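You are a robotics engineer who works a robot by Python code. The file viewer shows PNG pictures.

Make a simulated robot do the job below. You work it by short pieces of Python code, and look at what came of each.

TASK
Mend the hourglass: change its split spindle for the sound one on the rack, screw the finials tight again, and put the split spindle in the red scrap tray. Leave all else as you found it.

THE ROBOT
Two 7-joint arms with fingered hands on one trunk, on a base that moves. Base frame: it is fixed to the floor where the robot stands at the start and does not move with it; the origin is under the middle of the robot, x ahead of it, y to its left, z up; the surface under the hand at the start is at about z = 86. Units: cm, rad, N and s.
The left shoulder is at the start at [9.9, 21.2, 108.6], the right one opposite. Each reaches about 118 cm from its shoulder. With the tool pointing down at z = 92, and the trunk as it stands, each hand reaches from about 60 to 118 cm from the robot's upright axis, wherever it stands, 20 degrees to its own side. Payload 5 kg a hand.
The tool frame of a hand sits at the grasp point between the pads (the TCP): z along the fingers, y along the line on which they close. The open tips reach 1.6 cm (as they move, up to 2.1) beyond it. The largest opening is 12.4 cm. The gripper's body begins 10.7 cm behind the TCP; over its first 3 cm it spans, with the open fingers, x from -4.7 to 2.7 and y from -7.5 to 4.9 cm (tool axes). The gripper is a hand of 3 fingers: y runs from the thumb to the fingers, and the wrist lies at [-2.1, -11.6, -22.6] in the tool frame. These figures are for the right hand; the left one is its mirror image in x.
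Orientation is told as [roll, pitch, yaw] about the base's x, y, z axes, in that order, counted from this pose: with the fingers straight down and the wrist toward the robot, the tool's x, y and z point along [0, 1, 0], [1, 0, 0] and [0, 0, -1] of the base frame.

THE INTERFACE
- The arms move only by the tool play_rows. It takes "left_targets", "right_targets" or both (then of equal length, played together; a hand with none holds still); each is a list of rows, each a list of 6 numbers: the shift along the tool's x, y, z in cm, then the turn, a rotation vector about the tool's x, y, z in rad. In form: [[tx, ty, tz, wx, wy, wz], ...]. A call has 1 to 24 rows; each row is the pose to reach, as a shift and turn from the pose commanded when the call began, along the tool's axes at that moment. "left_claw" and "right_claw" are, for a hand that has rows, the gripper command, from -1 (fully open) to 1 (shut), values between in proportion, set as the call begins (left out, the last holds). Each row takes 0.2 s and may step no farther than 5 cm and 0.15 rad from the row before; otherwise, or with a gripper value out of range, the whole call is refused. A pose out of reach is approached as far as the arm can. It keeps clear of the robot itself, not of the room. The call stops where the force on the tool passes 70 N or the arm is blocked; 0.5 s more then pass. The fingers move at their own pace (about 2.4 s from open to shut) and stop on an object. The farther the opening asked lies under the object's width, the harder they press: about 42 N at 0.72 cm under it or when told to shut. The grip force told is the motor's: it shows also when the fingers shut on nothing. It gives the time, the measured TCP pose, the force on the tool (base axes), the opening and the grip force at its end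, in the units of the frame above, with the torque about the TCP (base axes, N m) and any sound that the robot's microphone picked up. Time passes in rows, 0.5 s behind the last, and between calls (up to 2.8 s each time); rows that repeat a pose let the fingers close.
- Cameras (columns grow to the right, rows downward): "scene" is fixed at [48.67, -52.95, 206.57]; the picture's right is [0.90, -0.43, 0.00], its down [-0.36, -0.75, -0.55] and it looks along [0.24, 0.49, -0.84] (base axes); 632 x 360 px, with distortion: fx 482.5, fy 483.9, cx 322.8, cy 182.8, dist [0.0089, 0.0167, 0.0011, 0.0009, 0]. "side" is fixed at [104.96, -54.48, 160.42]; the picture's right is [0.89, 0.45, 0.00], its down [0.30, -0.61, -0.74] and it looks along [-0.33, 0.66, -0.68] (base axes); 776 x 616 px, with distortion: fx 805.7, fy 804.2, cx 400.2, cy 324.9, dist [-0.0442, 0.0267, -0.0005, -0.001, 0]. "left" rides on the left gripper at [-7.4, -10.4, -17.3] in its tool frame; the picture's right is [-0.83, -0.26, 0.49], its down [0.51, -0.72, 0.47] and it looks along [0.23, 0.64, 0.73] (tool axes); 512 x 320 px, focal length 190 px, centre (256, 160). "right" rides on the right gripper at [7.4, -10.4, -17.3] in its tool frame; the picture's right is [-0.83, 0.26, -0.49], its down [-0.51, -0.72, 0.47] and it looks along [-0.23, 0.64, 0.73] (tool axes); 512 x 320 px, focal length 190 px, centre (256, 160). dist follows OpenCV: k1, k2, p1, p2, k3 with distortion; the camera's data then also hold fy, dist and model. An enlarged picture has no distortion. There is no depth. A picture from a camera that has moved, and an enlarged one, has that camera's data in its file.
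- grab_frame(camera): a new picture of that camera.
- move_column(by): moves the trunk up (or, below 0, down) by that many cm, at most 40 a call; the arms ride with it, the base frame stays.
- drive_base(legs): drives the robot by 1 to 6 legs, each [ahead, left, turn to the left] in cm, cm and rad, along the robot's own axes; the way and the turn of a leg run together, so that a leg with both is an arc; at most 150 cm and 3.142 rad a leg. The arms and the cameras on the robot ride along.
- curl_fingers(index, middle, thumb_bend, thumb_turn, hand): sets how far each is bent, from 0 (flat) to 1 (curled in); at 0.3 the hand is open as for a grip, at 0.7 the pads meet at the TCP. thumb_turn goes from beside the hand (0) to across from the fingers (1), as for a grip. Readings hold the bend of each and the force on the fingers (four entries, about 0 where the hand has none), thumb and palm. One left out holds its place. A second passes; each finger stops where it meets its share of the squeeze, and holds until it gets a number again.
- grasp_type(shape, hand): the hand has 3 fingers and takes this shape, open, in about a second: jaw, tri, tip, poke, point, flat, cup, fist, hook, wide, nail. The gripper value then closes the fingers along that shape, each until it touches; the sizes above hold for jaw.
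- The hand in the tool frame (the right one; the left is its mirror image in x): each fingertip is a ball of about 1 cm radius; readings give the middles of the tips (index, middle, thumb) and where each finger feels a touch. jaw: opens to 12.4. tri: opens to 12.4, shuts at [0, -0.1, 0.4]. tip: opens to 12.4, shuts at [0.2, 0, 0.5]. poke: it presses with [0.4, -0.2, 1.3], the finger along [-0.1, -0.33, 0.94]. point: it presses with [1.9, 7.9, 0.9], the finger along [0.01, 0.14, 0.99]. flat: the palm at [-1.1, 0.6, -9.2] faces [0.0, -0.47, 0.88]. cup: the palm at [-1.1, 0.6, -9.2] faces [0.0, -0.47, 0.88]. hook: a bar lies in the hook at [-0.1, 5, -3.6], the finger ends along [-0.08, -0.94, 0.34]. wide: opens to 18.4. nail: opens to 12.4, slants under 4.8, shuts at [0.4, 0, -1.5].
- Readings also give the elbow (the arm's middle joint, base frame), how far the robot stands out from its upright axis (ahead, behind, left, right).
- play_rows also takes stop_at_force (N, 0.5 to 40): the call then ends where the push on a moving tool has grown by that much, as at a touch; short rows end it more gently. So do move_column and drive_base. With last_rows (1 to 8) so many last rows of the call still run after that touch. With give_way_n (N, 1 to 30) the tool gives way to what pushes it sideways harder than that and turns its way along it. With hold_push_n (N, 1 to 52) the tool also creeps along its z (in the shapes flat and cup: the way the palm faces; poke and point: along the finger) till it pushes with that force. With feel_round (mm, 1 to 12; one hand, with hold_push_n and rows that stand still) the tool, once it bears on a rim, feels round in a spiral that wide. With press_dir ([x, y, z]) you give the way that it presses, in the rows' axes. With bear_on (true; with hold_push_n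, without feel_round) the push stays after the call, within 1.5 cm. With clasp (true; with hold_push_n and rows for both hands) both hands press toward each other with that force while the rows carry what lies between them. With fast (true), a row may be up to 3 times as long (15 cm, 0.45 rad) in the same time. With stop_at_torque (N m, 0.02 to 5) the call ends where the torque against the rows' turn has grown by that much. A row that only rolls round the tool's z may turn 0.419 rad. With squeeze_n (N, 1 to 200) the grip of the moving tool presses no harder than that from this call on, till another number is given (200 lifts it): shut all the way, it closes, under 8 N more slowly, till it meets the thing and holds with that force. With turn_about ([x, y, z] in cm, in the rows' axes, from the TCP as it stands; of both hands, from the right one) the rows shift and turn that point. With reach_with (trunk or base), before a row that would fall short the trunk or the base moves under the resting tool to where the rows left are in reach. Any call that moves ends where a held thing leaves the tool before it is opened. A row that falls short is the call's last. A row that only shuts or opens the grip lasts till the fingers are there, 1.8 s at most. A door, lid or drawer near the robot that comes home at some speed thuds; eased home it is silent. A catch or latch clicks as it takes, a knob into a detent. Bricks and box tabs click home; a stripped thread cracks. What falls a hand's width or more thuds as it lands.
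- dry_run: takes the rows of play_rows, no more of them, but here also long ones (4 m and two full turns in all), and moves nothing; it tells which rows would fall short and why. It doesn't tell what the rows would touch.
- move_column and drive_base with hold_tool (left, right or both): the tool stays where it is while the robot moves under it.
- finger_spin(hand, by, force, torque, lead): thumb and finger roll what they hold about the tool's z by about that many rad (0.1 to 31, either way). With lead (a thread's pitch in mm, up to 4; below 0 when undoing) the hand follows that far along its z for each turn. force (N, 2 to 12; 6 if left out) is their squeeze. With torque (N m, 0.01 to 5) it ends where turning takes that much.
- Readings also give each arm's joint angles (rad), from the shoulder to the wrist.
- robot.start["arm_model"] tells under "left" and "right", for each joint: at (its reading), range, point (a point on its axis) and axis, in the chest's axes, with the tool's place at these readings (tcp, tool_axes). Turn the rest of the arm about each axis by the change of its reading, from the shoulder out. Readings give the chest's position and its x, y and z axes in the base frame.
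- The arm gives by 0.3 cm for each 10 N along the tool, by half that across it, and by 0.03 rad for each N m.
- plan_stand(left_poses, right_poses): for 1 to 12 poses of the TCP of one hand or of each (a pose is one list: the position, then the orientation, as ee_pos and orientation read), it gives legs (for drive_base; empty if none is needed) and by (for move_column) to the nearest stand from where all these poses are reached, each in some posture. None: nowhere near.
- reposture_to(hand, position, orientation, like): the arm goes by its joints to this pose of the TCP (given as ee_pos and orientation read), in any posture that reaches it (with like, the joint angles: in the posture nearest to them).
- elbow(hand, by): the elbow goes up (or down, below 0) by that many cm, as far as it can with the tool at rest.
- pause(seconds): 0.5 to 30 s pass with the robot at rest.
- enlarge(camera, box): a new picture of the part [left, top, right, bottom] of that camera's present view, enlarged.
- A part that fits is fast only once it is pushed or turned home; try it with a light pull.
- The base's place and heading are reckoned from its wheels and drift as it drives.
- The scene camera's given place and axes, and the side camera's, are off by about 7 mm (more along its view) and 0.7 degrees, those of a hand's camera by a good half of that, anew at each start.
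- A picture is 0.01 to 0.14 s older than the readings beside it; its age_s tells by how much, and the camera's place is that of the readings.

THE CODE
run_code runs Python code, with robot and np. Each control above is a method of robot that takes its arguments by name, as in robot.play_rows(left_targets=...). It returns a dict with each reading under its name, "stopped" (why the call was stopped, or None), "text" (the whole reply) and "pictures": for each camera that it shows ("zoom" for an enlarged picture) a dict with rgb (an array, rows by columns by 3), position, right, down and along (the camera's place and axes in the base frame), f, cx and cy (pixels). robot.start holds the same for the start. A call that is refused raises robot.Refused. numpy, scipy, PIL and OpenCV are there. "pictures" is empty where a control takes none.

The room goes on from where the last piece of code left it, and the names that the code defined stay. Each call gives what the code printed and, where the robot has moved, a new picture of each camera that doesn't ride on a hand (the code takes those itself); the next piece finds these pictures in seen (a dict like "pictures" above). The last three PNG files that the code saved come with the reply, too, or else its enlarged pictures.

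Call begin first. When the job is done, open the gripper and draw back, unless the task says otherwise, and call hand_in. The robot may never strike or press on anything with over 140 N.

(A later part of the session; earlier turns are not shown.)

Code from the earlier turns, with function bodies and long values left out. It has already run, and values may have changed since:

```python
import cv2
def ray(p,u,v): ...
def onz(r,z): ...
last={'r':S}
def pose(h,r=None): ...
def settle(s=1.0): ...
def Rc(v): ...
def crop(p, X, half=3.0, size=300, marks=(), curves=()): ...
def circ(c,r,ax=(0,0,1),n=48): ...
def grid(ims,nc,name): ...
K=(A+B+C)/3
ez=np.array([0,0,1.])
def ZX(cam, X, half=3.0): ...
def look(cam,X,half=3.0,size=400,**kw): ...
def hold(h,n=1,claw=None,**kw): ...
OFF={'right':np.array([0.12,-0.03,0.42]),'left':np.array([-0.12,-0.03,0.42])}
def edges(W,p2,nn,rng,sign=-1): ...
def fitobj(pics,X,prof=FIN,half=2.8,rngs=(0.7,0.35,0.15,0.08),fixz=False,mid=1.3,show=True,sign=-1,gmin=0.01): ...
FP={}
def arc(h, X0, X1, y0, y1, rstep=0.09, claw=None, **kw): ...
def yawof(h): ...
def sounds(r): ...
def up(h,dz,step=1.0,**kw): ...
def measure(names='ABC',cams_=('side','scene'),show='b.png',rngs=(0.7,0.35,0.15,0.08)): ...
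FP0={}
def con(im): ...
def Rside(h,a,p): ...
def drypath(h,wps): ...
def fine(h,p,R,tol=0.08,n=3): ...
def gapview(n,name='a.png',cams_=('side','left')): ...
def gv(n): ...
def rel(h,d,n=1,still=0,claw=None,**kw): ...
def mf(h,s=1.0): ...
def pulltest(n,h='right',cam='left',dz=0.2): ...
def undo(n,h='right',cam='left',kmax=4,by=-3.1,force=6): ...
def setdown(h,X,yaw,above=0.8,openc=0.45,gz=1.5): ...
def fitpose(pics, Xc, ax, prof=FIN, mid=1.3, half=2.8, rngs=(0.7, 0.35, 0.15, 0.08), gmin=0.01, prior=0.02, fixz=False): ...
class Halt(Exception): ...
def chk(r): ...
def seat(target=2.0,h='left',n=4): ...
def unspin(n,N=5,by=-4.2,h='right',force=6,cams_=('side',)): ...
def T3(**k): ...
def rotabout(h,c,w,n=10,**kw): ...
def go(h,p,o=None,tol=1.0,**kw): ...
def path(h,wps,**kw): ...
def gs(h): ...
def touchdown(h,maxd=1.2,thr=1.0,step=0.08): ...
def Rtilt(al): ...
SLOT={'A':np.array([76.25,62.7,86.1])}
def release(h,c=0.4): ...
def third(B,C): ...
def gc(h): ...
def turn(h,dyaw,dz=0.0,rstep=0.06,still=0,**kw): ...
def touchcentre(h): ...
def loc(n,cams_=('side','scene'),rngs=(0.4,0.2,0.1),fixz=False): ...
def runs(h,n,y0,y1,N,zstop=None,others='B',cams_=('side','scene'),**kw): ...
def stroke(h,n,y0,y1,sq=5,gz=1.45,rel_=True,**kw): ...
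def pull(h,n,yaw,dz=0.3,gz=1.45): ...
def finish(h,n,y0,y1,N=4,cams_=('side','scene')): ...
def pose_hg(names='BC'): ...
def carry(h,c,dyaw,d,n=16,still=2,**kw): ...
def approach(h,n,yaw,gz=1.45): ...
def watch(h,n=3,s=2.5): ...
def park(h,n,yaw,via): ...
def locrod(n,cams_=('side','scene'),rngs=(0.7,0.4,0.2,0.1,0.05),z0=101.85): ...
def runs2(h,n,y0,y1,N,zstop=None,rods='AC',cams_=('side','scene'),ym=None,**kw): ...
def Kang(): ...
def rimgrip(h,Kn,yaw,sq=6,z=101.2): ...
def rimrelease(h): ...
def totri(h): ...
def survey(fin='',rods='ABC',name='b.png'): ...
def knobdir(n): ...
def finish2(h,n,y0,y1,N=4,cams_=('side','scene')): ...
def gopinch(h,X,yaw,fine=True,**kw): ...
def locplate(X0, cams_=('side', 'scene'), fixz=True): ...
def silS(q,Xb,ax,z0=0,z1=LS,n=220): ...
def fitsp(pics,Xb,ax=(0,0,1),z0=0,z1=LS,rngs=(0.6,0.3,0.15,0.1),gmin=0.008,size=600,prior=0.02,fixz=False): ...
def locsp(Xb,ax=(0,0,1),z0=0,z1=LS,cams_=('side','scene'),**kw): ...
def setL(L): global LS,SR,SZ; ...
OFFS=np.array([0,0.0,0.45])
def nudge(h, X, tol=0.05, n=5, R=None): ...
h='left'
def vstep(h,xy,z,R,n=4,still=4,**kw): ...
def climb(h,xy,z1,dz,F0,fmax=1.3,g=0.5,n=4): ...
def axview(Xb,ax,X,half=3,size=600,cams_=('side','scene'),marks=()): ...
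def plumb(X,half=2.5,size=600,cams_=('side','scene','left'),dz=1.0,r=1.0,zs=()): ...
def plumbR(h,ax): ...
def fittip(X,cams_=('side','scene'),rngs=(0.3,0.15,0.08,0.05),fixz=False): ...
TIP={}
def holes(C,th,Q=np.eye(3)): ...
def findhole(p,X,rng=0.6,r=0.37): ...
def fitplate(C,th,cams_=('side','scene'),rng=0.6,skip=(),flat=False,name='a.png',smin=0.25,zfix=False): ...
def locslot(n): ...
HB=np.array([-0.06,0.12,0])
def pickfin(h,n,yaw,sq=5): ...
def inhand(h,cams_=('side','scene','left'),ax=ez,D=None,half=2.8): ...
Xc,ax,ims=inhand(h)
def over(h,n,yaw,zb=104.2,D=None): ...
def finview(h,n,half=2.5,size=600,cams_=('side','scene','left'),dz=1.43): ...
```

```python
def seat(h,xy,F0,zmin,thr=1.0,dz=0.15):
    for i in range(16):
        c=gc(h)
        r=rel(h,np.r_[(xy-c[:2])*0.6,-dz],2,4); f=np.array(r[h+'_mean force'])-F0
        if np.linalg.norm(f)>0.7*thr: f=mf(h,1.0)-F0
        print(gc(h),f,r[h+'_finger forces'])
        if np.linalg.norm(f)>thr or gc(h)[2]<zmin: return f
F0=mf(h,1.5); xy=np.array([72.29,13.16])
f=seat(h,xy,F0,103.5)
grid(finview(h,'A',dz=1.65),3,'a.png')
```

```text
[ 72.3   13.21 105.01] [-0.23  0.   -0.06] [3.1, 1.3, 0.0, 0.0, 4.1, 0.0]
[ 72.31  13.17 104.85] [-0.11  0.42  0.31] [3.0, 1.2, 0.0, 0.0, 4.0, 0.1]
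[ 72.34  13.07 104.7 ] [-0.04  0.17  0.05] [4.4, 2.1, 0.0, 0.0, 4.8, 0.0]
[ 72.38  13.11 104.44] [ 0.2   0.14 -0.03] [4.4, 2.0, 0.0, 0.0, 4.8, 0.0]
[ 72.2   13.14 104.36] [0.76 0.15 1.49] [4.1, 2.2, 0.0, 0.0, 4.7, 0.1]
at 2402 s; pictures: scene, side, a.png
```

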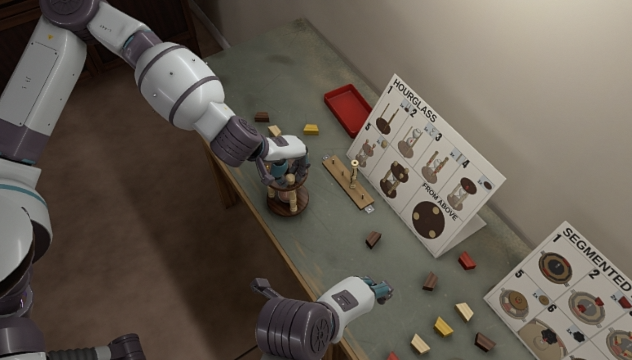

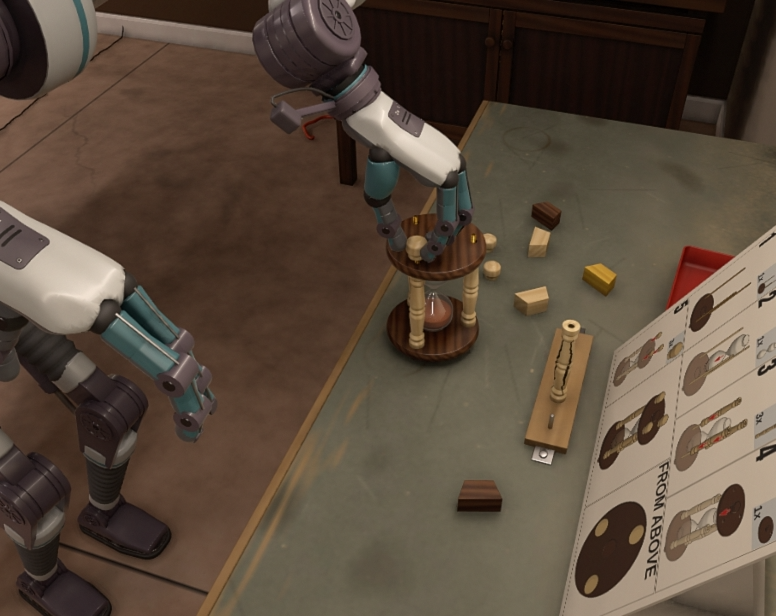

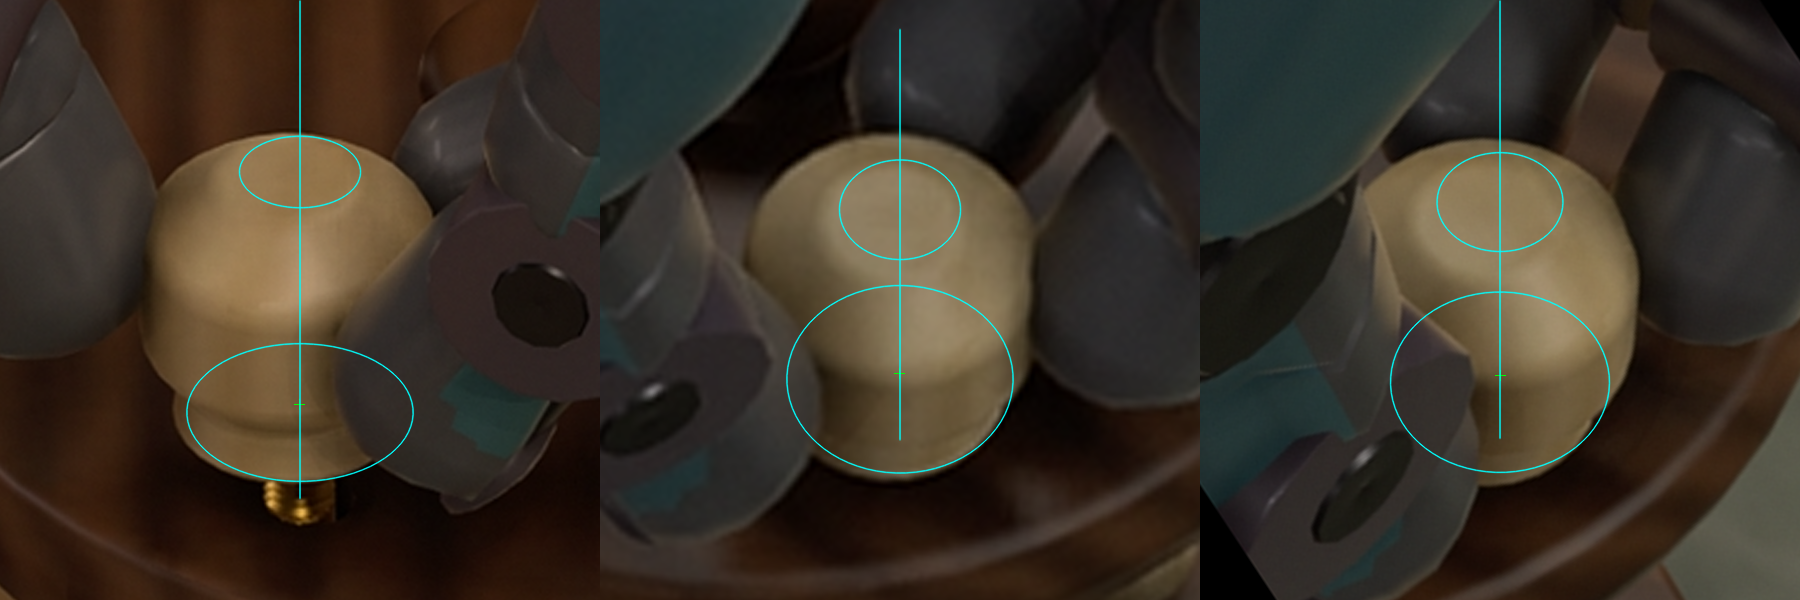

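```python
xy=np.array([72.33,13.16])
rel(h,[0.12,0.0,0],2,4); print(gc(h),mf(h)-F0)
f=seat(h,xy,F0,103.5,thr=1.3,dz=0.12)
grid(finview(h,'A',dz=1.65),3,'a.png')
```

```text
[ 72.37  13.32 104.41] [ 0.19 -0.11  0.43]
[ 72.33  13.14 104.25] [-0.1   0.27  0.24] [3.0, 1.9, 0.0, 0.0, 4.4, 0.0]
[ 72.24  12.95 104.07] [-0.17  0.94  0.21] [2.9, 2.5, 0.0, 0.1, 4.1, 0.1]
[ 72.43  13.24 103.9 ] [-0.43 -0.69  0.27] [3.3, 1.8, 0.1, 0.1, 5.0, 0.1]
[ 72.33  13.12 103.87] [ 0.56 -1.06  1.47] [4.1, 1.9, 0.1, 0.1, 5.0, 0.0]
at 2412 s; pictures: scene, side, a.png
```

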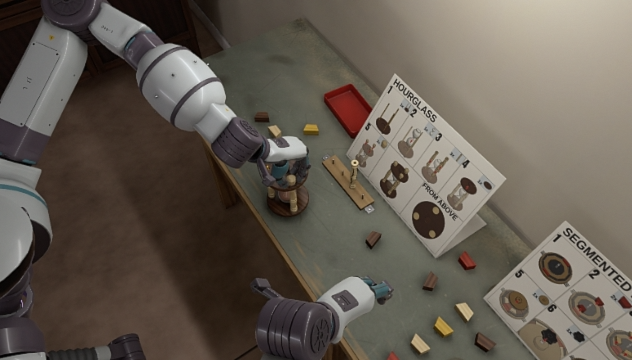

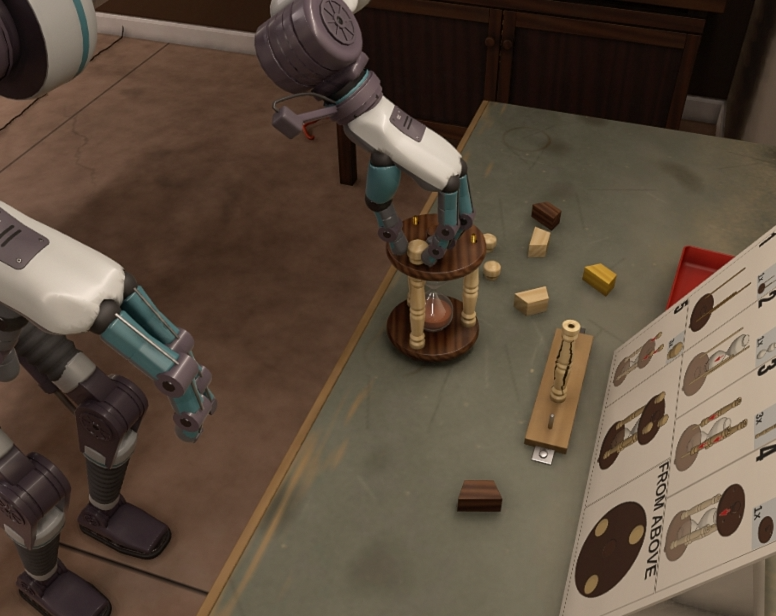

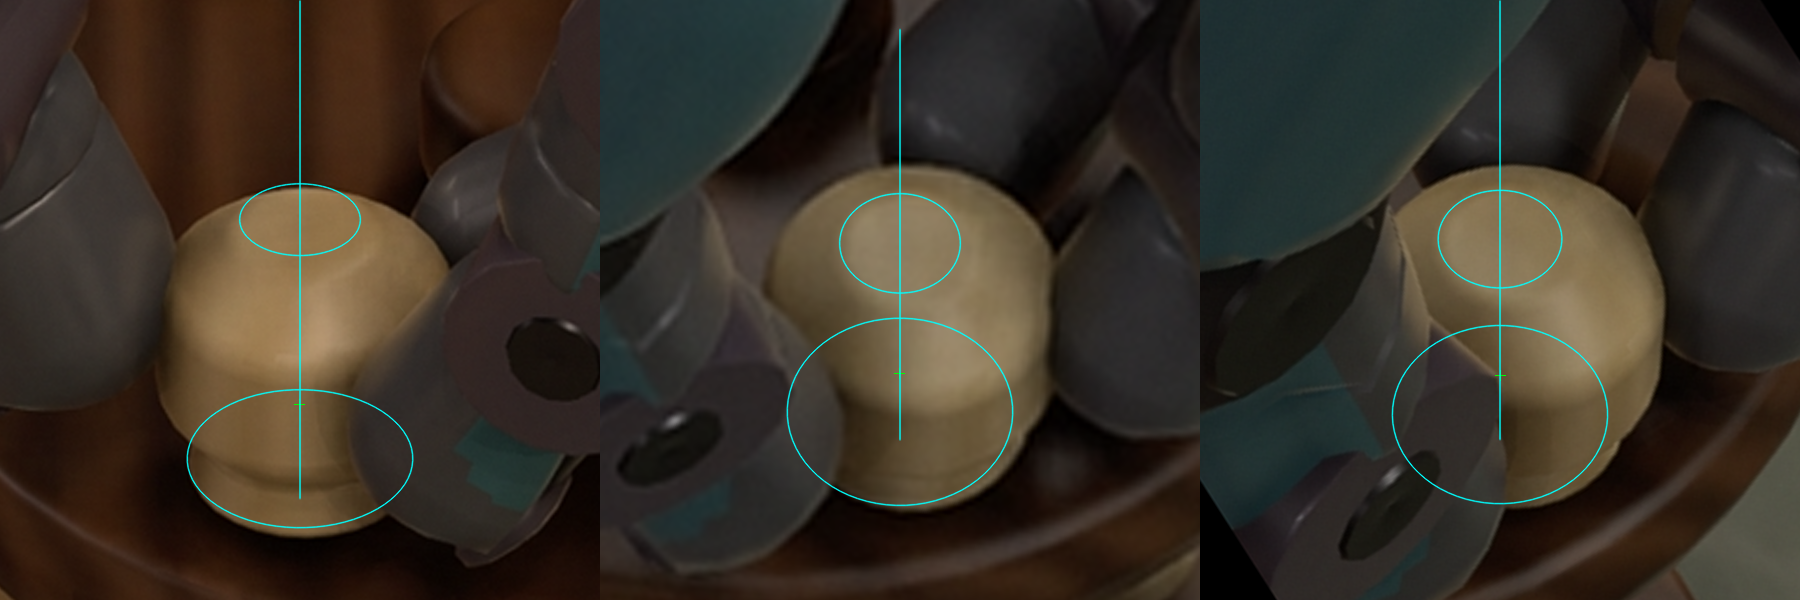

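```python
for k in range(3):
    r=turn(h,-0.45,dz=-0.015,still=4); print('yaw %.2f'%yawof(h),gc(h),np.array(r[h+'_mean force'])-F0,r[h+'_ft_torque'],r[h+'_finger forces'])
im=[look(c,FP['A']+1.5*ez,3,500) for c in ('side','scene','left')]
f0=mf(h,0.8)-F0; rel(h,[0,0,0.22],2,2); f1=mf(h,1)-F0; print(f0,f1,gc(h))
im+=[look(c,FP['A']+1.5*ez,3,500) for c in ('side','scene','left')]
grid(im,3,'a.png')
```

```text
yaw -0.15 [ 72.29  13.13 103.88] [0.3  0.17 0.02] [0.01, 0.0, 0.0] [3.1, 2.5, 0.0, 0.0, 4.7, 0.1]
yaw -0.60 [ 72.34  13.36 103.81] [-0.08 -0.63  1.3 ] [-0.02, -0.01, 0.0] [3.2, 3.0, 0.1, 0.0, 4.9, 0.0]
yaw -1.05 [ 72.35  13.36 103.8 ] [-0.31 -0.83  1.1 ] [-0.03, 0.0, 0.05] [3.2, 3.1, 0.0, 0.0, 4.8, 0.0]
[ 0.1  -0.47  0.52] [ 0.05  0.45 -2.26] [ 72.45  13.27 103.91]
at 2422 s; pictures: scene, side, a.png
```

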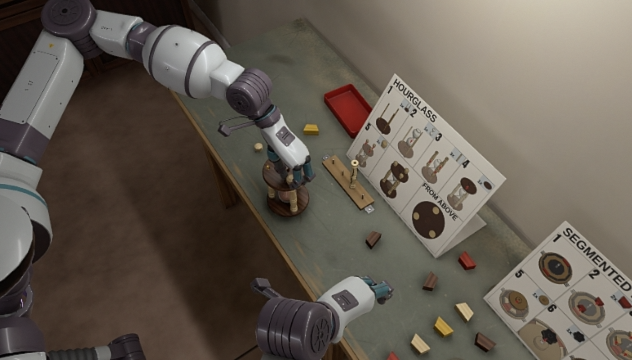

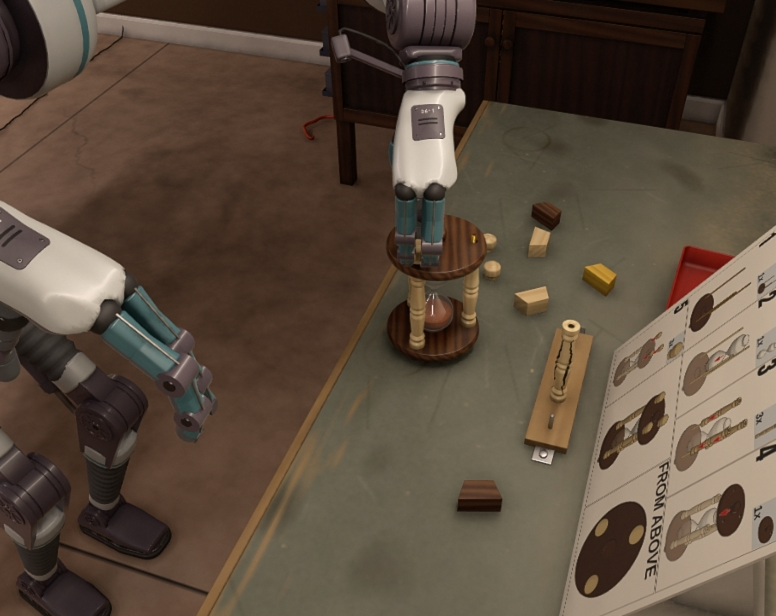

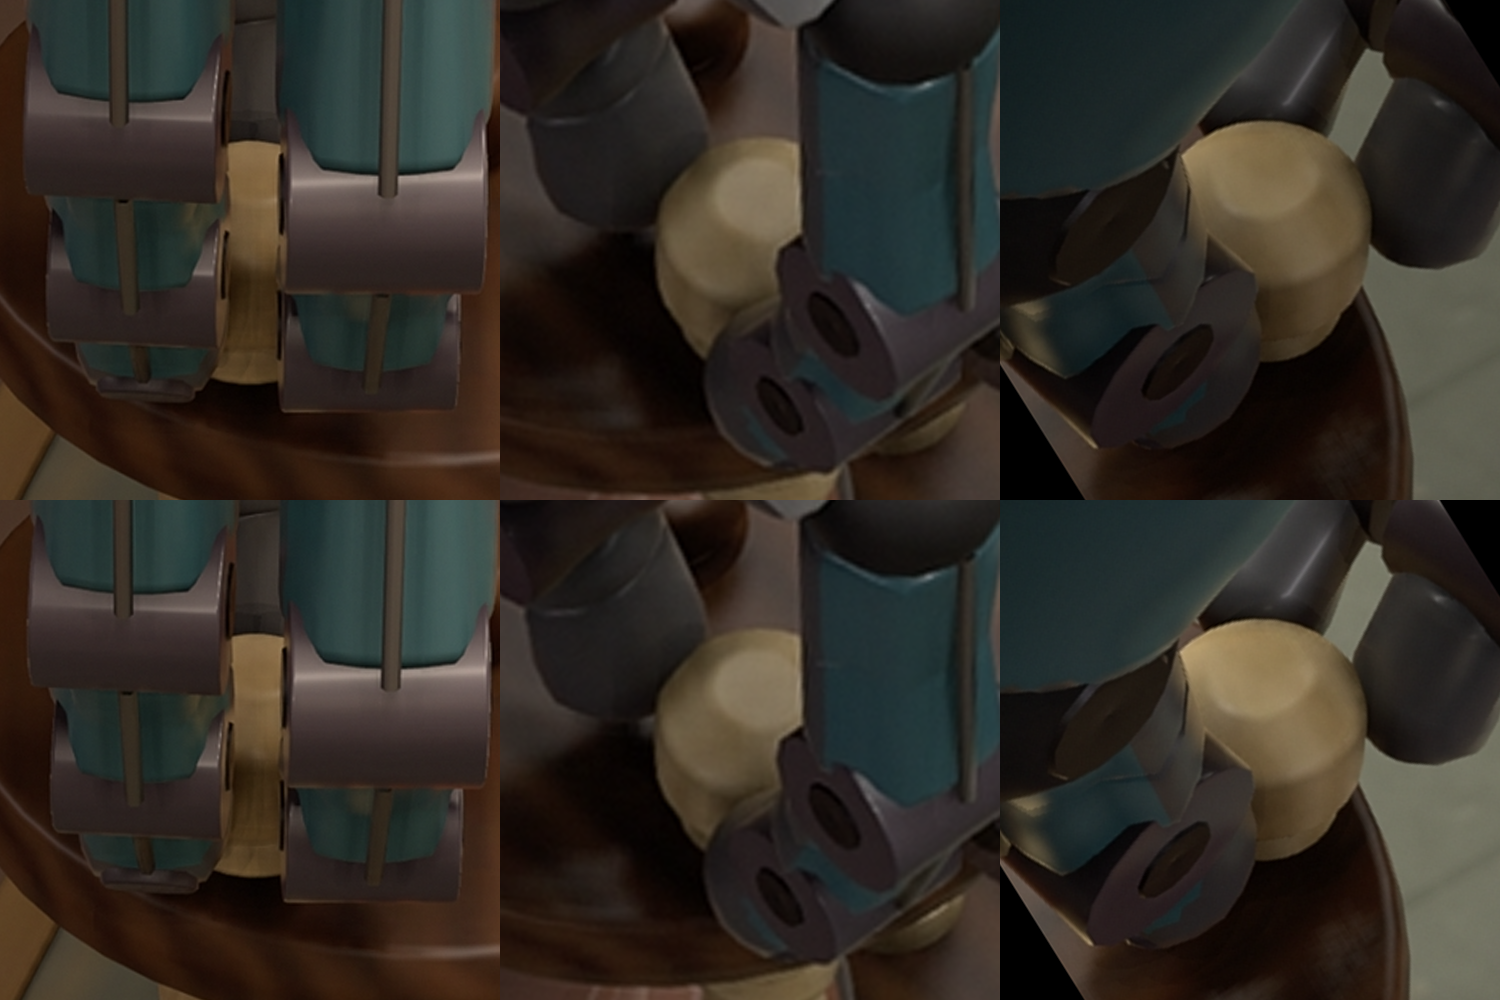

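```python
rel(h,[0,0,-0.17],2,2); hold(h,2,0.62); hold(h,2,0.45)
BIAS=np.array([-0.11,-0.06,0.1]); FP['A'][2]=102.2
Xg=FP['A']+1.45*ez+BIAS; chk(arc(h,Xg,Xg,yawof(h),0.3,0.1))
X,e,ims=loc('A'); print(X,e); FP['A']=X
import time; t=time.time()
runs2(h,'A',0.3,-1.1,5,zstop=101.9,rods='C',sq=4.5)
print(time.time()-t)
```

```text
[ 72.56  13.04 102.24] 0.01671016432366646
A start [ 0.03 -0.08 -0.01] end [ 0.03 -0.03 -0.05] yaw -1.10 tc [0.21 0.16] [0.18 0.15] w 1.75 F [-0.48, 0.34, 0.21] Tz 0.03
      -> [ 72.72  12.87 102.22] [ 0.16 -0.17 -0.01] 0.016
A start [-0.07  0.27  0.04] end [0.   0.11 0.17] yaw -1.10 tc [-0.15 -0.14] [-0.19 -0.08] w 1.44 F [-0.14, -0.81, 0.08] Tz 0.05
      -> [ 72.42  12.66 102.19] [-0.3  -0.21 -0.04] 0.015
A start [ 0.01  0.12 -0.22] end [ 0.14 -0.02 -0.2 ] yaw -1.10 tc [ 0.02 -0.02] [-0.14 -0.03] w 1.68 F [0.25, -0.49, 0.13] Tz 0.03
      -> [ 72.37  12.57 102.17] [-0.05 -0.1  -0.02] 0.02
A start [-0.04  0.13  0.11] end [-0.18  0.   -0.05] yaw -1.11 tc [0.09 0.1 ] [0.04 0.15] w 1.81 F [-0.71, 0.48, -0.24] Tz 0.07
      -> [ 72.46  12.42 102.15] [ 0.09 -0.15 -0.02] 0.015
A start [ 0.03  0.02 -0.17] end [-0.1  -0.05 -0.06] yaw -1.10 tc [-0.05  0.08] [0.22 0.06] w 1.65 F [-0.82, 0.11, 0.56] Tz 0.01
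      -> [ 72.49  12.34 102.13] [ 0.03 -0.08 -0.03] 0.017
   rod C [ 76.4   19.26 101.85] [-0.34 -0.66  0.  ] 0.021
201.94361662864685
at 2499 s; pictures: scene, side, a.png
```

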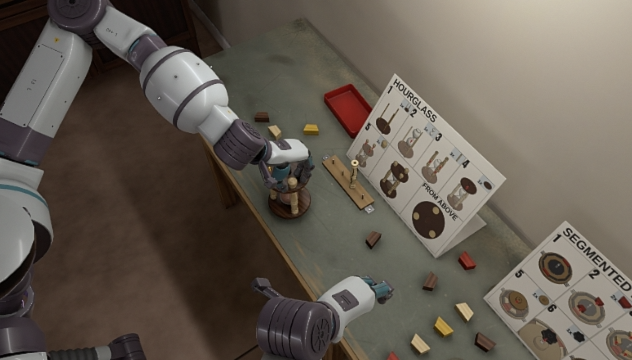

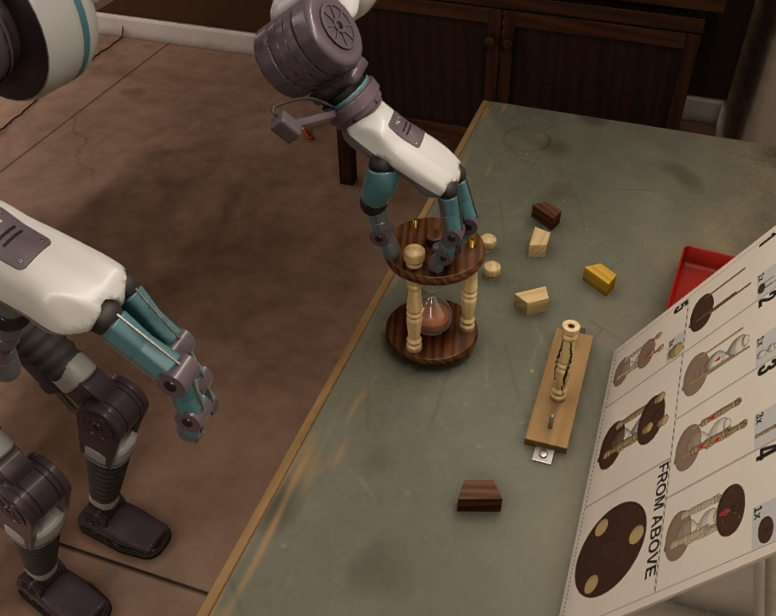

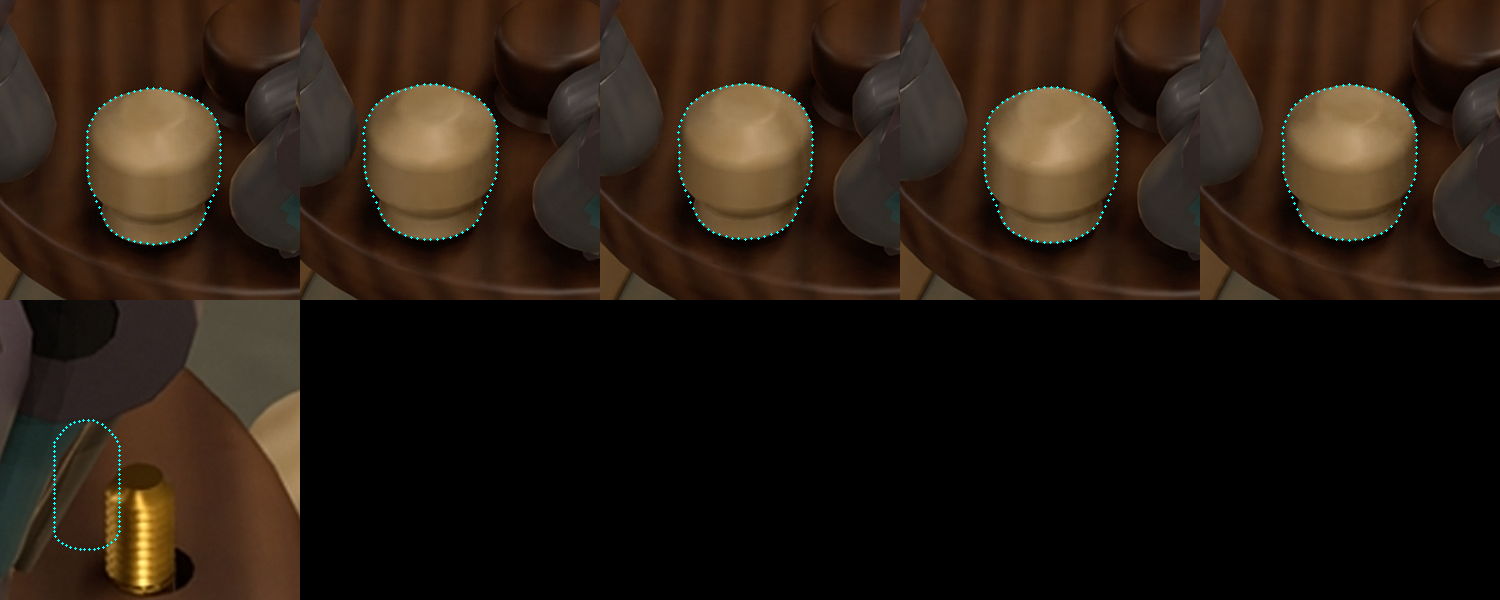

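```python
runs2(h,'A',0.3,-1.1,6,zstop=101.92,rods='',sq=4.5)
grid([look(c,np.r_[FP['A'][:2]+[0.2,4.6],101],8,600) for c in ('side','scene')],2,'b.png')
```

```text
A start [ 0.05 -0.04 -0.03] end [0.09 0.04 0.07] yaw -1.10 tc [ 0.05 -0.04] [0.1  0.05] w 1.63 F [-1.14, -1.16, 0.39] Tz 0.03
      -> [ 72.67  12.19 102.12] [ 0.18 -0.15 -0.01] 0.013
A start [-0.09  0.13  0.05] end [-0.13 -0.01  0.05] yaw -1.11 tc [ 0.07 -0.22] [ 0.14 -0.02] w 1.38 F [-0.88, -1.64, 1.76] Tz 0.04
      -> [ 72.57  12.04 102.08] [-0.1  -0.15 -0.04] 0.014
A start [-0.24 -0.06  0.13] end [-0.15 -0.08  0.22] yaw -1.10 tc [-0.02  0.14] [0.05 0.1 ] w 1.77 F [-0.46, 0.4, 0.23] Tz 0.02
      -> [ 72.45  11.85 102.07] [-0.11 -0.19 -0.01] 0.015
A start [-0.17  0.05  0.01] end [-0.14 -0.04 -0.05] yaw -1.09 tc [-0.04  0.06] [-0.09  0.03] w 1.74 F [-0.67, 0.11, -0.29] Tz -0.01
      -> [ 72.28  11.7  102.03] [-0.17 -0.15 -0.04] 0.013
A start [ 0.01 -0.07 -0.01] end [ 0.03 -0.08 -0.02] yaw -1.10 tc [0.18 0.03] [0.1  0.12] w 1.39 F [-1.23, -0.85, 0.3] Tz 0.01
      -> [ 72.47  11.5  102.03] [ 0.18 -0.2   0.  ] 0.012
A start [0.08 0.03 0.04] end [-0.07 -0.19  0.07] yaw -1.10 tc [-0.02  0.04] [0.16 0.04] w 1.77 F [-0.21, -0.83, 0.06] Tz -0.01
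      -> [ 72.65  11.3  102.  ] [ 0.19 -0.2  -0.03] 0.013
at 2590 s; pictures: scene, side, a.png, b.png
```

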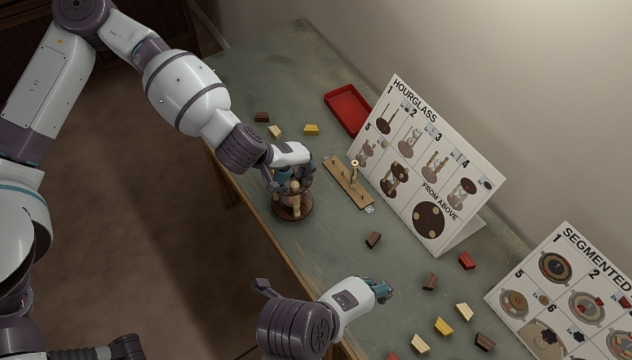

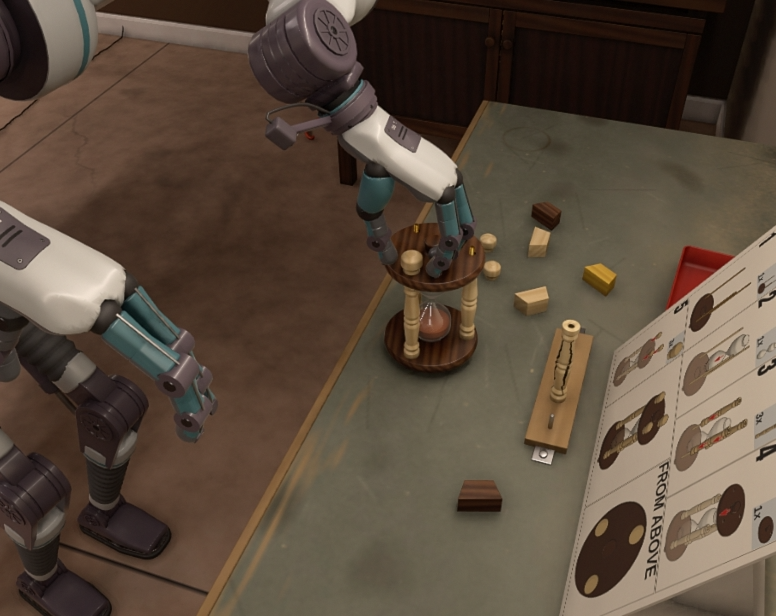

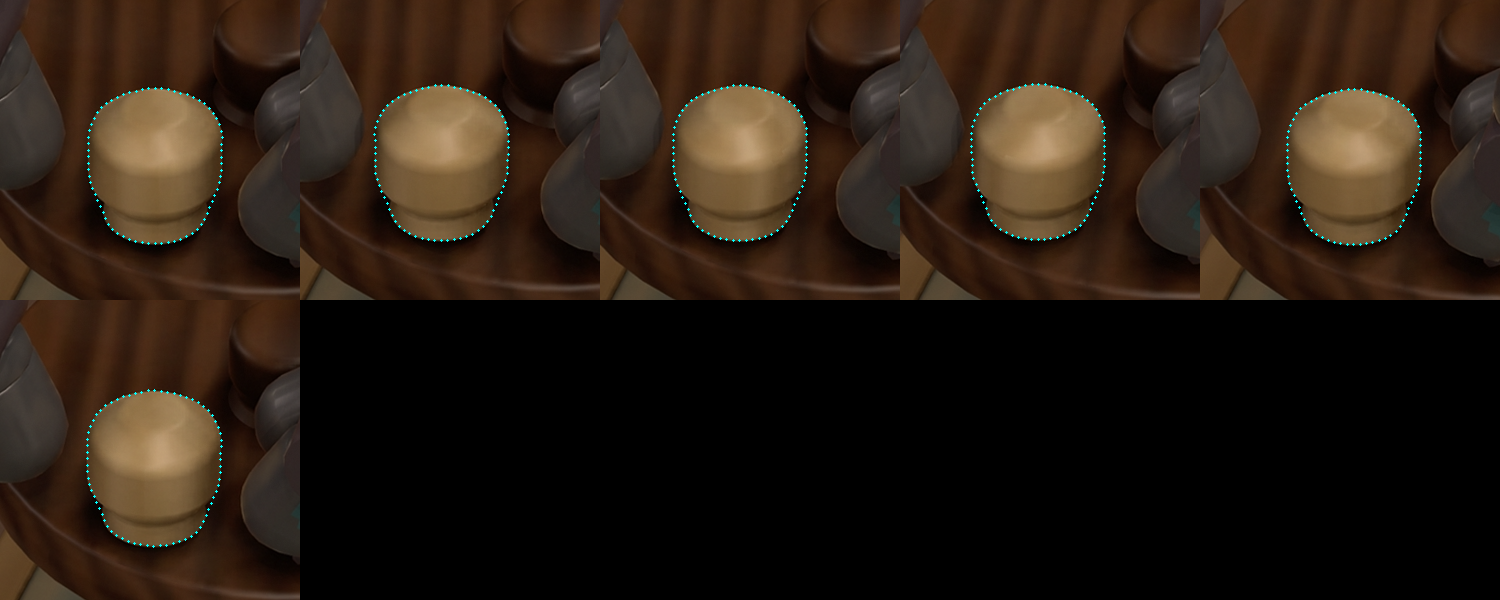

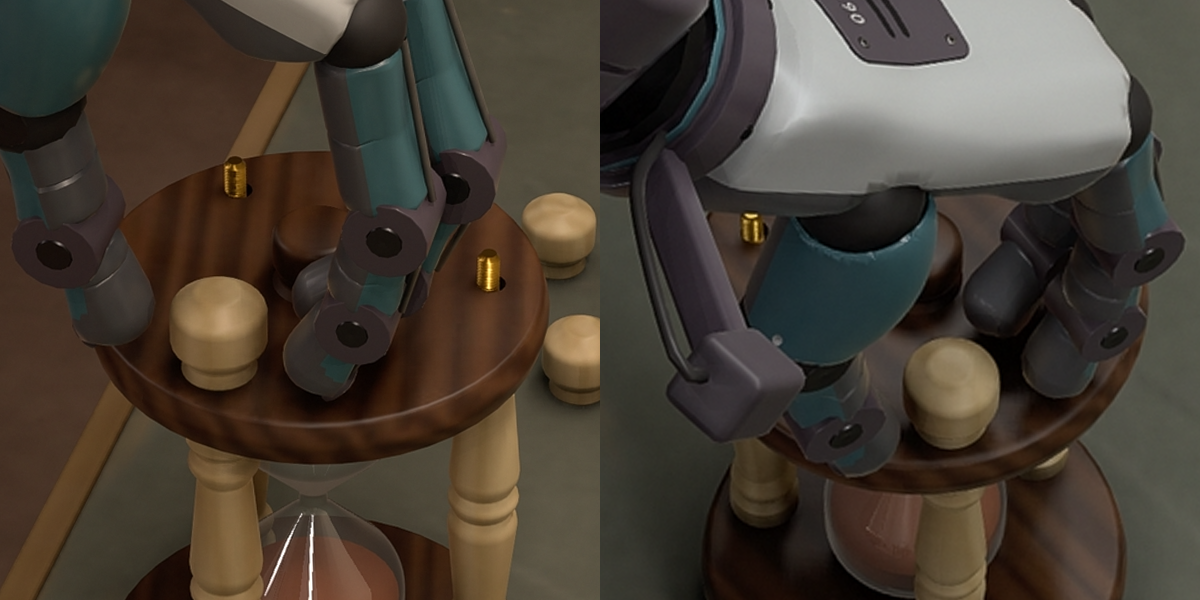

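```python
def brass(Xguess,cam='side',half=2.2):
    X0=np.r_[Xguess[:2],102.35]; q=crop(ZX(cam,X0,half),X0,half,300); f=q['raw'].astype(float)
    m=(f[...,0]>1.9*f[...,2]+25)&(f[...,1]>1.45*f[...,2]+18)&(f[...,1]>0.6*f[...,0])
    nl,lab,stats,cen=cv2.connectedComponentsWithStats(cv2.morphologyEx(m.astype(np.uint8),cv2.MORPH_CLOSE,np.ones((7,7))))
    if nl<2: return None
    k=1+np.argmax(stats[1:,4]); return onz(ray(q,*(cen[k]+0.5)),102.3)
def place(n,Xn,th):
    # all three rods from rod n and the heading (0 = as the plate went on)
    H=holes([0,0,0],th); return {m:np.r_[(Xn+H[m]-H[n])[:2],FP[m][2]] for m in 'ABC'}
def heading(n,m,fin=False,cam='side'):
    global TH
    G=place(n,FP[n],TH)[m]
    if fin:
        X,e,_=fitobj([ZX(cam,G+1.3*ez,3.2)],G,rngs=(1.0,0.6,0.3,0.15,0.1),fixz=True,half=3.2)
    else: X=brass(G,cam)
    H=holes([0,0,0],0); d=(X-FP[n])[:2]; TH=float(np.angle(complex(*d)/complex(*(H[m]-H[n])[:2])))
    for k_,v in place(n,FP[n],TH).items():
        if k_!=n: FP[k_]=v
    print('      heading %.1f (vs first %.1f) dist %.2f centre'%(np.degrees(TH),np.degrees(Kang0()),np.linalg.norm(d)),(sum(FP.values())/3)[:2]); return TH
def Kang0():
    Kn=sum(FP.values())/3*[1,1,0]
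    return np.mean([np.angle(complex(*(FP[n]-Kn)[:2])/complex(*(FP0[n]-K)[:2])) for n in 'ABC'])
TH=np.radians(-6); heading('A','B'); heading('A','C')
def runs3(h,n,y0,y1,N,ref,fin=False,zstop=None,ym=None,**kw):
    IM=[]; ym=y0 if ym is None else ym
    try:
        for k in range(N):
            r=stroke(h,n,y0,y1,**kw)
            if r['stopped']: print('   STOP',r['stopped'])
            Xg=FP[n]+1.45*ez+BIAS
            if abs(yawof(h)-ym)>0.03: chk(arc(h,Xg,Xg,yawof(h),ym,0.1))
            X,e,ims=loc(n); print('      ->',X,X-FP[n],round(e,3)); IM+=ims[:1]
            if e>0.035 or np.linalg.norm((X-FP[n])[:2])>0.5: raise Halt('check the finial')
            FP[n]=X; t0=TH; heading(n,ref,fin)
            if abs(TH-t0)>np.radians(4): print('the frame turned along'); break
            if zstop and X[2]<=zstop: break
    finally:
        if IM: grid(IM,6,'a.png')
runs3(h,'A',0.2,-1.15,5,'B',zstop=101.9,sq=4.5,stop_at_torque=0.07)
```

```text
heading -5.5 (vs first -2.5) dist 7.84 centre [73.3  15.86]
      heading -5.4 (vs first -2.5) dist 7.95 centre [73.3  15.86]
A start [ 0.12 -0.01 -0.07] end [ 0.11  0.03 -0.07] yaw -1.15 tc [0.25 0.05] [0.24 0.03] w 1.57 F [0.42, 0.17, 0.44] Tz 0.01
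      -> [ 72.77  11.17 101.98] [ 0.12 -0.13 -0.02] 0.013
      heading -4.6 (vs first -1.6) dist 7.88 centre [73.35 15.73]
A start [0.07 0.14 0.02] end [0.04 0.07 0.11] yaw -1.15 tc [-0.13  0.04] [-0.17  0.09] w 1.7 F [-0.23, -0.79, 0.07] Tz 0.06
      -> [ 72.61  10.98 101.96] [-0.16 -0.19 -0.03] 0.013
      heading -5.7 (vs first -2.7) dist 7.88 centre [73.28 15.53]
A start [ 0.04 -0.09 -0.09] end [-0.01 -0.07 -0.11] yaw -1.15 tc [0.11 0.12] [0.16 0.15] w 1.59 F [-0.12, 0.1, -0.16] Tz 0.05
      -> [ 72.82  10.67 101.94] [ 0.21 -0.31 -0.01] 0.012
      heading -3.8 (vs first -0.9) dist 7.89 centre [73.35 15.24]
A start [-0.05  0.03  0.04] end [ 0.17  0.06 -0.1 ] yaw -1.15 tc [-0.02  0.1 ] [-0.02  0.16] w 1.53 F [-0.37, -0.75, 0.3] Tz 0.0
      -> [ 72.9   10.43 101.92] [ 0.07 -0.23 -0.03] 0.013
      heading -3.2 (vs first -0.3) dist 7.87 centre [73.37 15.01]
A start [-0.08 -0.09  0.  ] end [-0.12 -0.07  0.02] yaw -1.15 tc [0.08 0.07] [0.02 0.11] w 1.6 F [-0.22, -0.66, -0.22] Tz 0.02
      -> [ 72.8   10.2  101.89] [-0.09 -0.23 -0.03] 0.014
      heading -3.9 (vs first -1.0) dist 7.86 centre [73.33 14.77]
at 2669 s; pictures: scene, side, a.png
```

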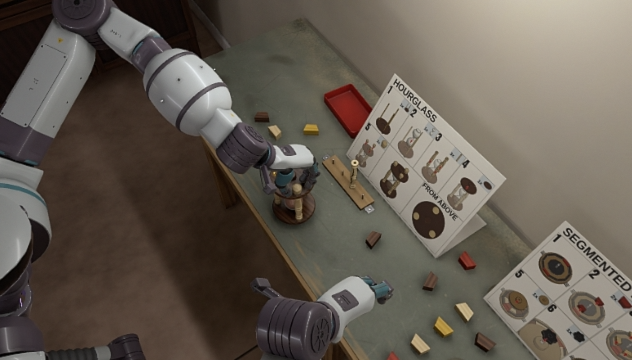

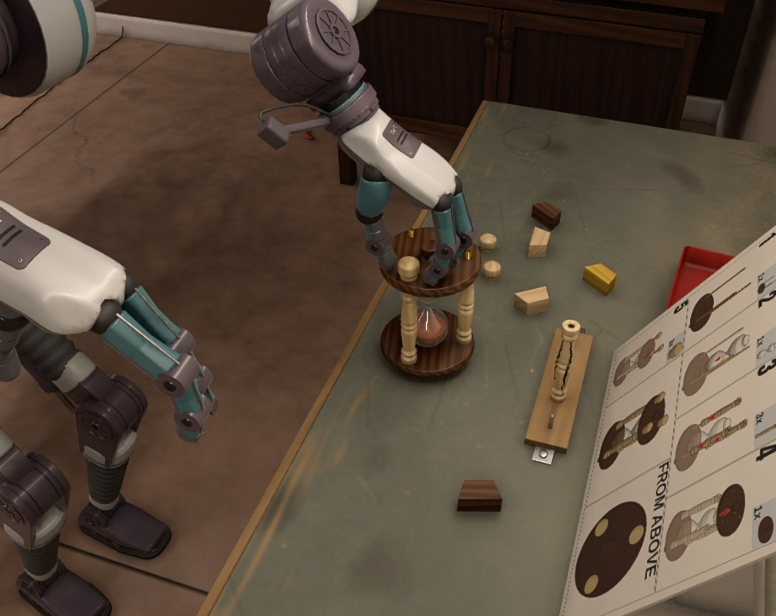

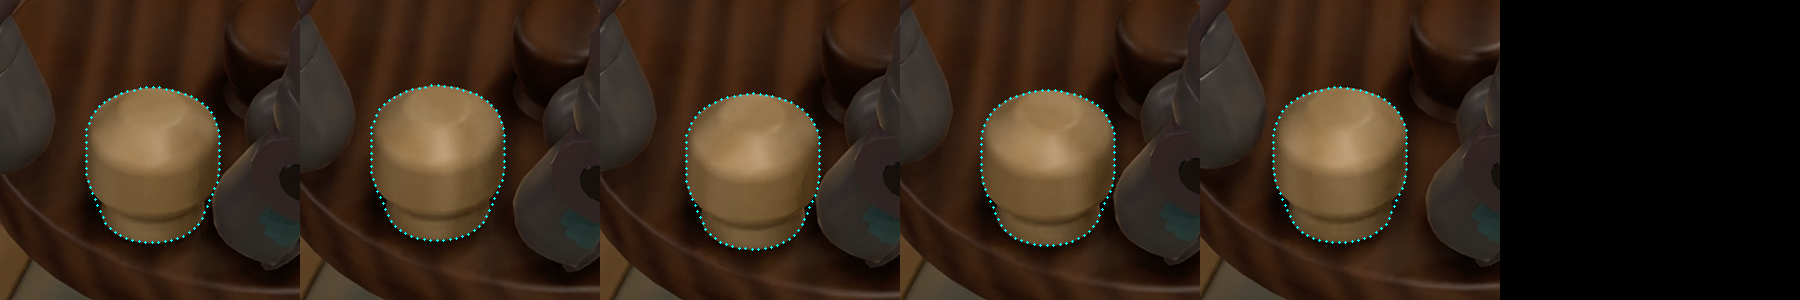

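```python
def mt(h,n=5):
    return np.mean([settle(0.5)[h+'_ft_torque'][2] for i in range(n)])
def basepos(X0):
    # centre of the frame's base from the foot of one spindle, side camera only
    return X0
def feel(h,n,y0,y1,ref,sq=5,inc=0.225,tmax=0.06,fin=False):
    X=FP[n]+1.45*ez+BIAS
    if abs(yawof(h)-y0)>0.03: chk(arc(h,X,X,yawof(h),y0,0.1))
    nudge(h,X,tol=0.1,n=3); T0=mt(h,6)
    chk(hold(h,8,1.0,squeeze_n=sq)); hit=False; IM=[]
    while yawof(h)>y1+0.05:
        r=turn(h,max(-inc,y1-yawof(h)),dz=-0.003,rstep=0.05,still=2); T=mt(h,4)-T0
        print('  yaw %.2f Tz %.3f'%(yawof(h),T),last['r'][h+'_mean force'],last['r'][h+'_finger forces'])
        if T>tmax*0.7:
            T=mt(h,8)-T0; print('    again %.3f'%T)
            if T>tmax*0.8: hit=True; break
    return hit,T0
def letgo(h,n,y0,ref,fin=False):
    hold(h,2,0.62); hold(h,2,0.45)
    Xg=gc(h); chk(arc(h,Xg,Xg,yawof(h),y0,0.1))
    X,e,ims=loc(n,rngs=(0.7,0.4,0.2,0.1)); print('      ->',X,X-FP[n],round(e,3))
    if e>0.035: grid(ims,2,'a.png'); raise Halt('check')
    FP[n]=X; heading(n,ref,fin); return ims
hit,T0=feel(h,'A',0.2,-1.15,'B')
ims=letgo(h,'A',0.2,'B')
if not hit:
    hit,T0=feel(h,'A',0.2,-1.15,'B'); ims+=letgo(h,'A',0.2,'B')
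grid(ims,4,'a.png')
```

```text
yaw -0.02 Tz 0.049 [-0.19, -0.53, 0.13] [1.3, 3.1, 0.0, 0.1, 4.2, 0.0]
    again 0.008
  yaw -0.25 Tz 0.027 [-0.1, -0.64, 0.38] [2.0, 2.9, 0.0, 0.1, 4.2, 0.0]
  yaw -0.47 Tz 0.027 [-0.04, -0.22, 0.09] [1.6, 2.7, 0.1, 0.0, 4.1, 0.1]
  yaw -0.70 Tz 0.022 [-0.12, -1.03, 1.19] [2.2, 2.9, 0.0, 0.0, 3.8, 0.0]
  yaw -0.92 Tz 0.004 [-0.05, -1.3, -0.17] [1.9, 3.1, 0.0, 0.0, 3.5, 0.0]
  yaw -1.15 Tz 0.009 [-0.61, -0.59, -0.07] [1.9, 2.8, 0.1, 0.1, 3.7, 0.0]
      -> [ 72.9    9.96 101.88] [ 0.1  -0.24 -0.02] 0.012
      heading -3.5 (vs first -0.6) dist 7.91 centre [73.39 14.53]
  yaw -0.02 Tz 0.013 [0.03, -0.5, -0.01] [2.0, 3.8, 0.0, 0.1, 4.7, 0.1]
  yaw -0.24 Tz 0.016 [-0.13, -0.77, 0.08] [2.9, 3.5, 0.0, 0.0, 4.9, 0.0]
  yaw -0.47 Tz 0.013 [-0.82, -0.89, 0.24] [2.7, 3.3, 0.0, 0.1, 4.0, 0.0]
  yaw -0.69 Tz 0.003 [-0.69, -1.08, 0.31] [1.8, 2.1, 0.0, 0.0, 4.1, 0.0]
  yaw -0.92 Tz 0.008 [-1.31, -0.51, -0.12] [1.8, 2.5, 0.0, 0.0, 4.1, 0.0]
  yaw -1.15 Tz 0.013 [-0.04, -0.82, 0.04] [1.9, 3.0, 0.0, 0.0, 3.8, 0.1]
      -> [ 72.98   9.64 101.85] [ 0.08 -0.32 -0.02] 0.012
      heading -2.8 (vs first 0.2) dist 7.90 centre [73.42 14.22]
at 2746 s; pictures: scene, side, a.png
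```

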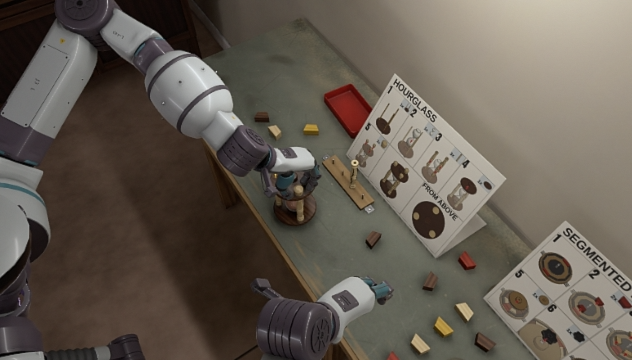

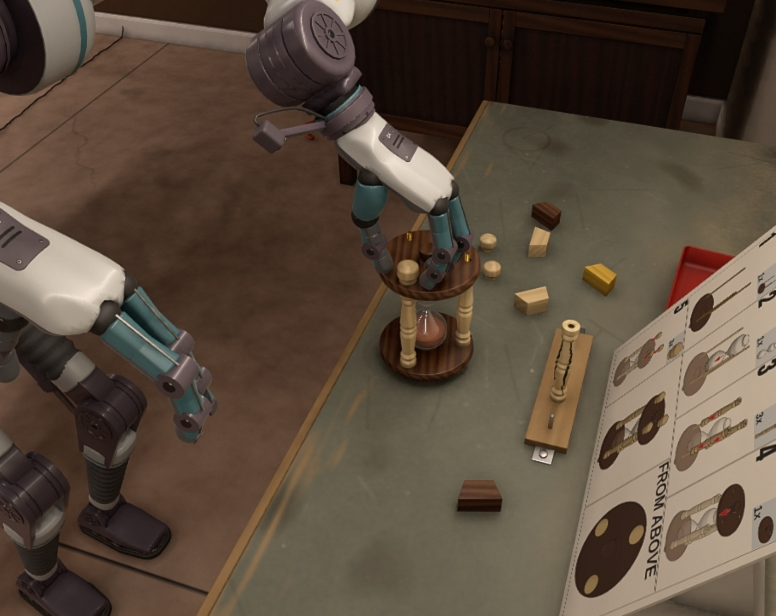

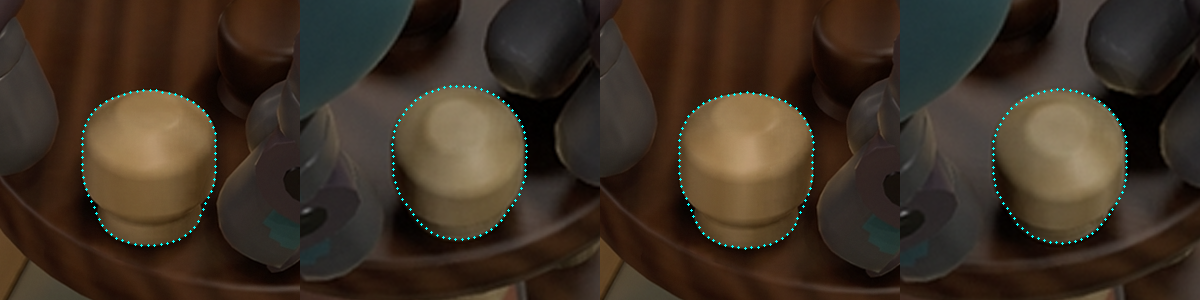

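```python
ims=[]
for k in range(2):
    hit,T0=feel(h,'A',0.2,-1.15,'B',inc=0.27)
    ims+=letgo(h,'A',0.2,'B')
    if hit: break
grid(ims,4,'a.png')
```

```text
yaw -0.06 Tz 0.044 [-0.19, -0.3, 1.24] [2.7, 3.3, 0.0, 0.1, 5.1, 0.0]
    again 0.045
  yaw -0.33 Tz 0.052 [-1.06, -0.7, 0.0] [2.2, 3.1, 0.1, 0.0, 5.3, 0.1]
    again 0.029
  yaw -0.60 Tz 0.054 [-1.18, -0.15, -0.22] [2.0, 3.2, 0.0, 0.0, 5.5, 0.1]
    again 0.078
      -> [ 73.01   9.69 101.85] [ 0.03  0.05 -0.  ] 0.012
      heading -5.6 (vs first -2.6) dist 7.87 centre [73.67 14.24]
at 2782 s; pictures: scene, side, a.png
```

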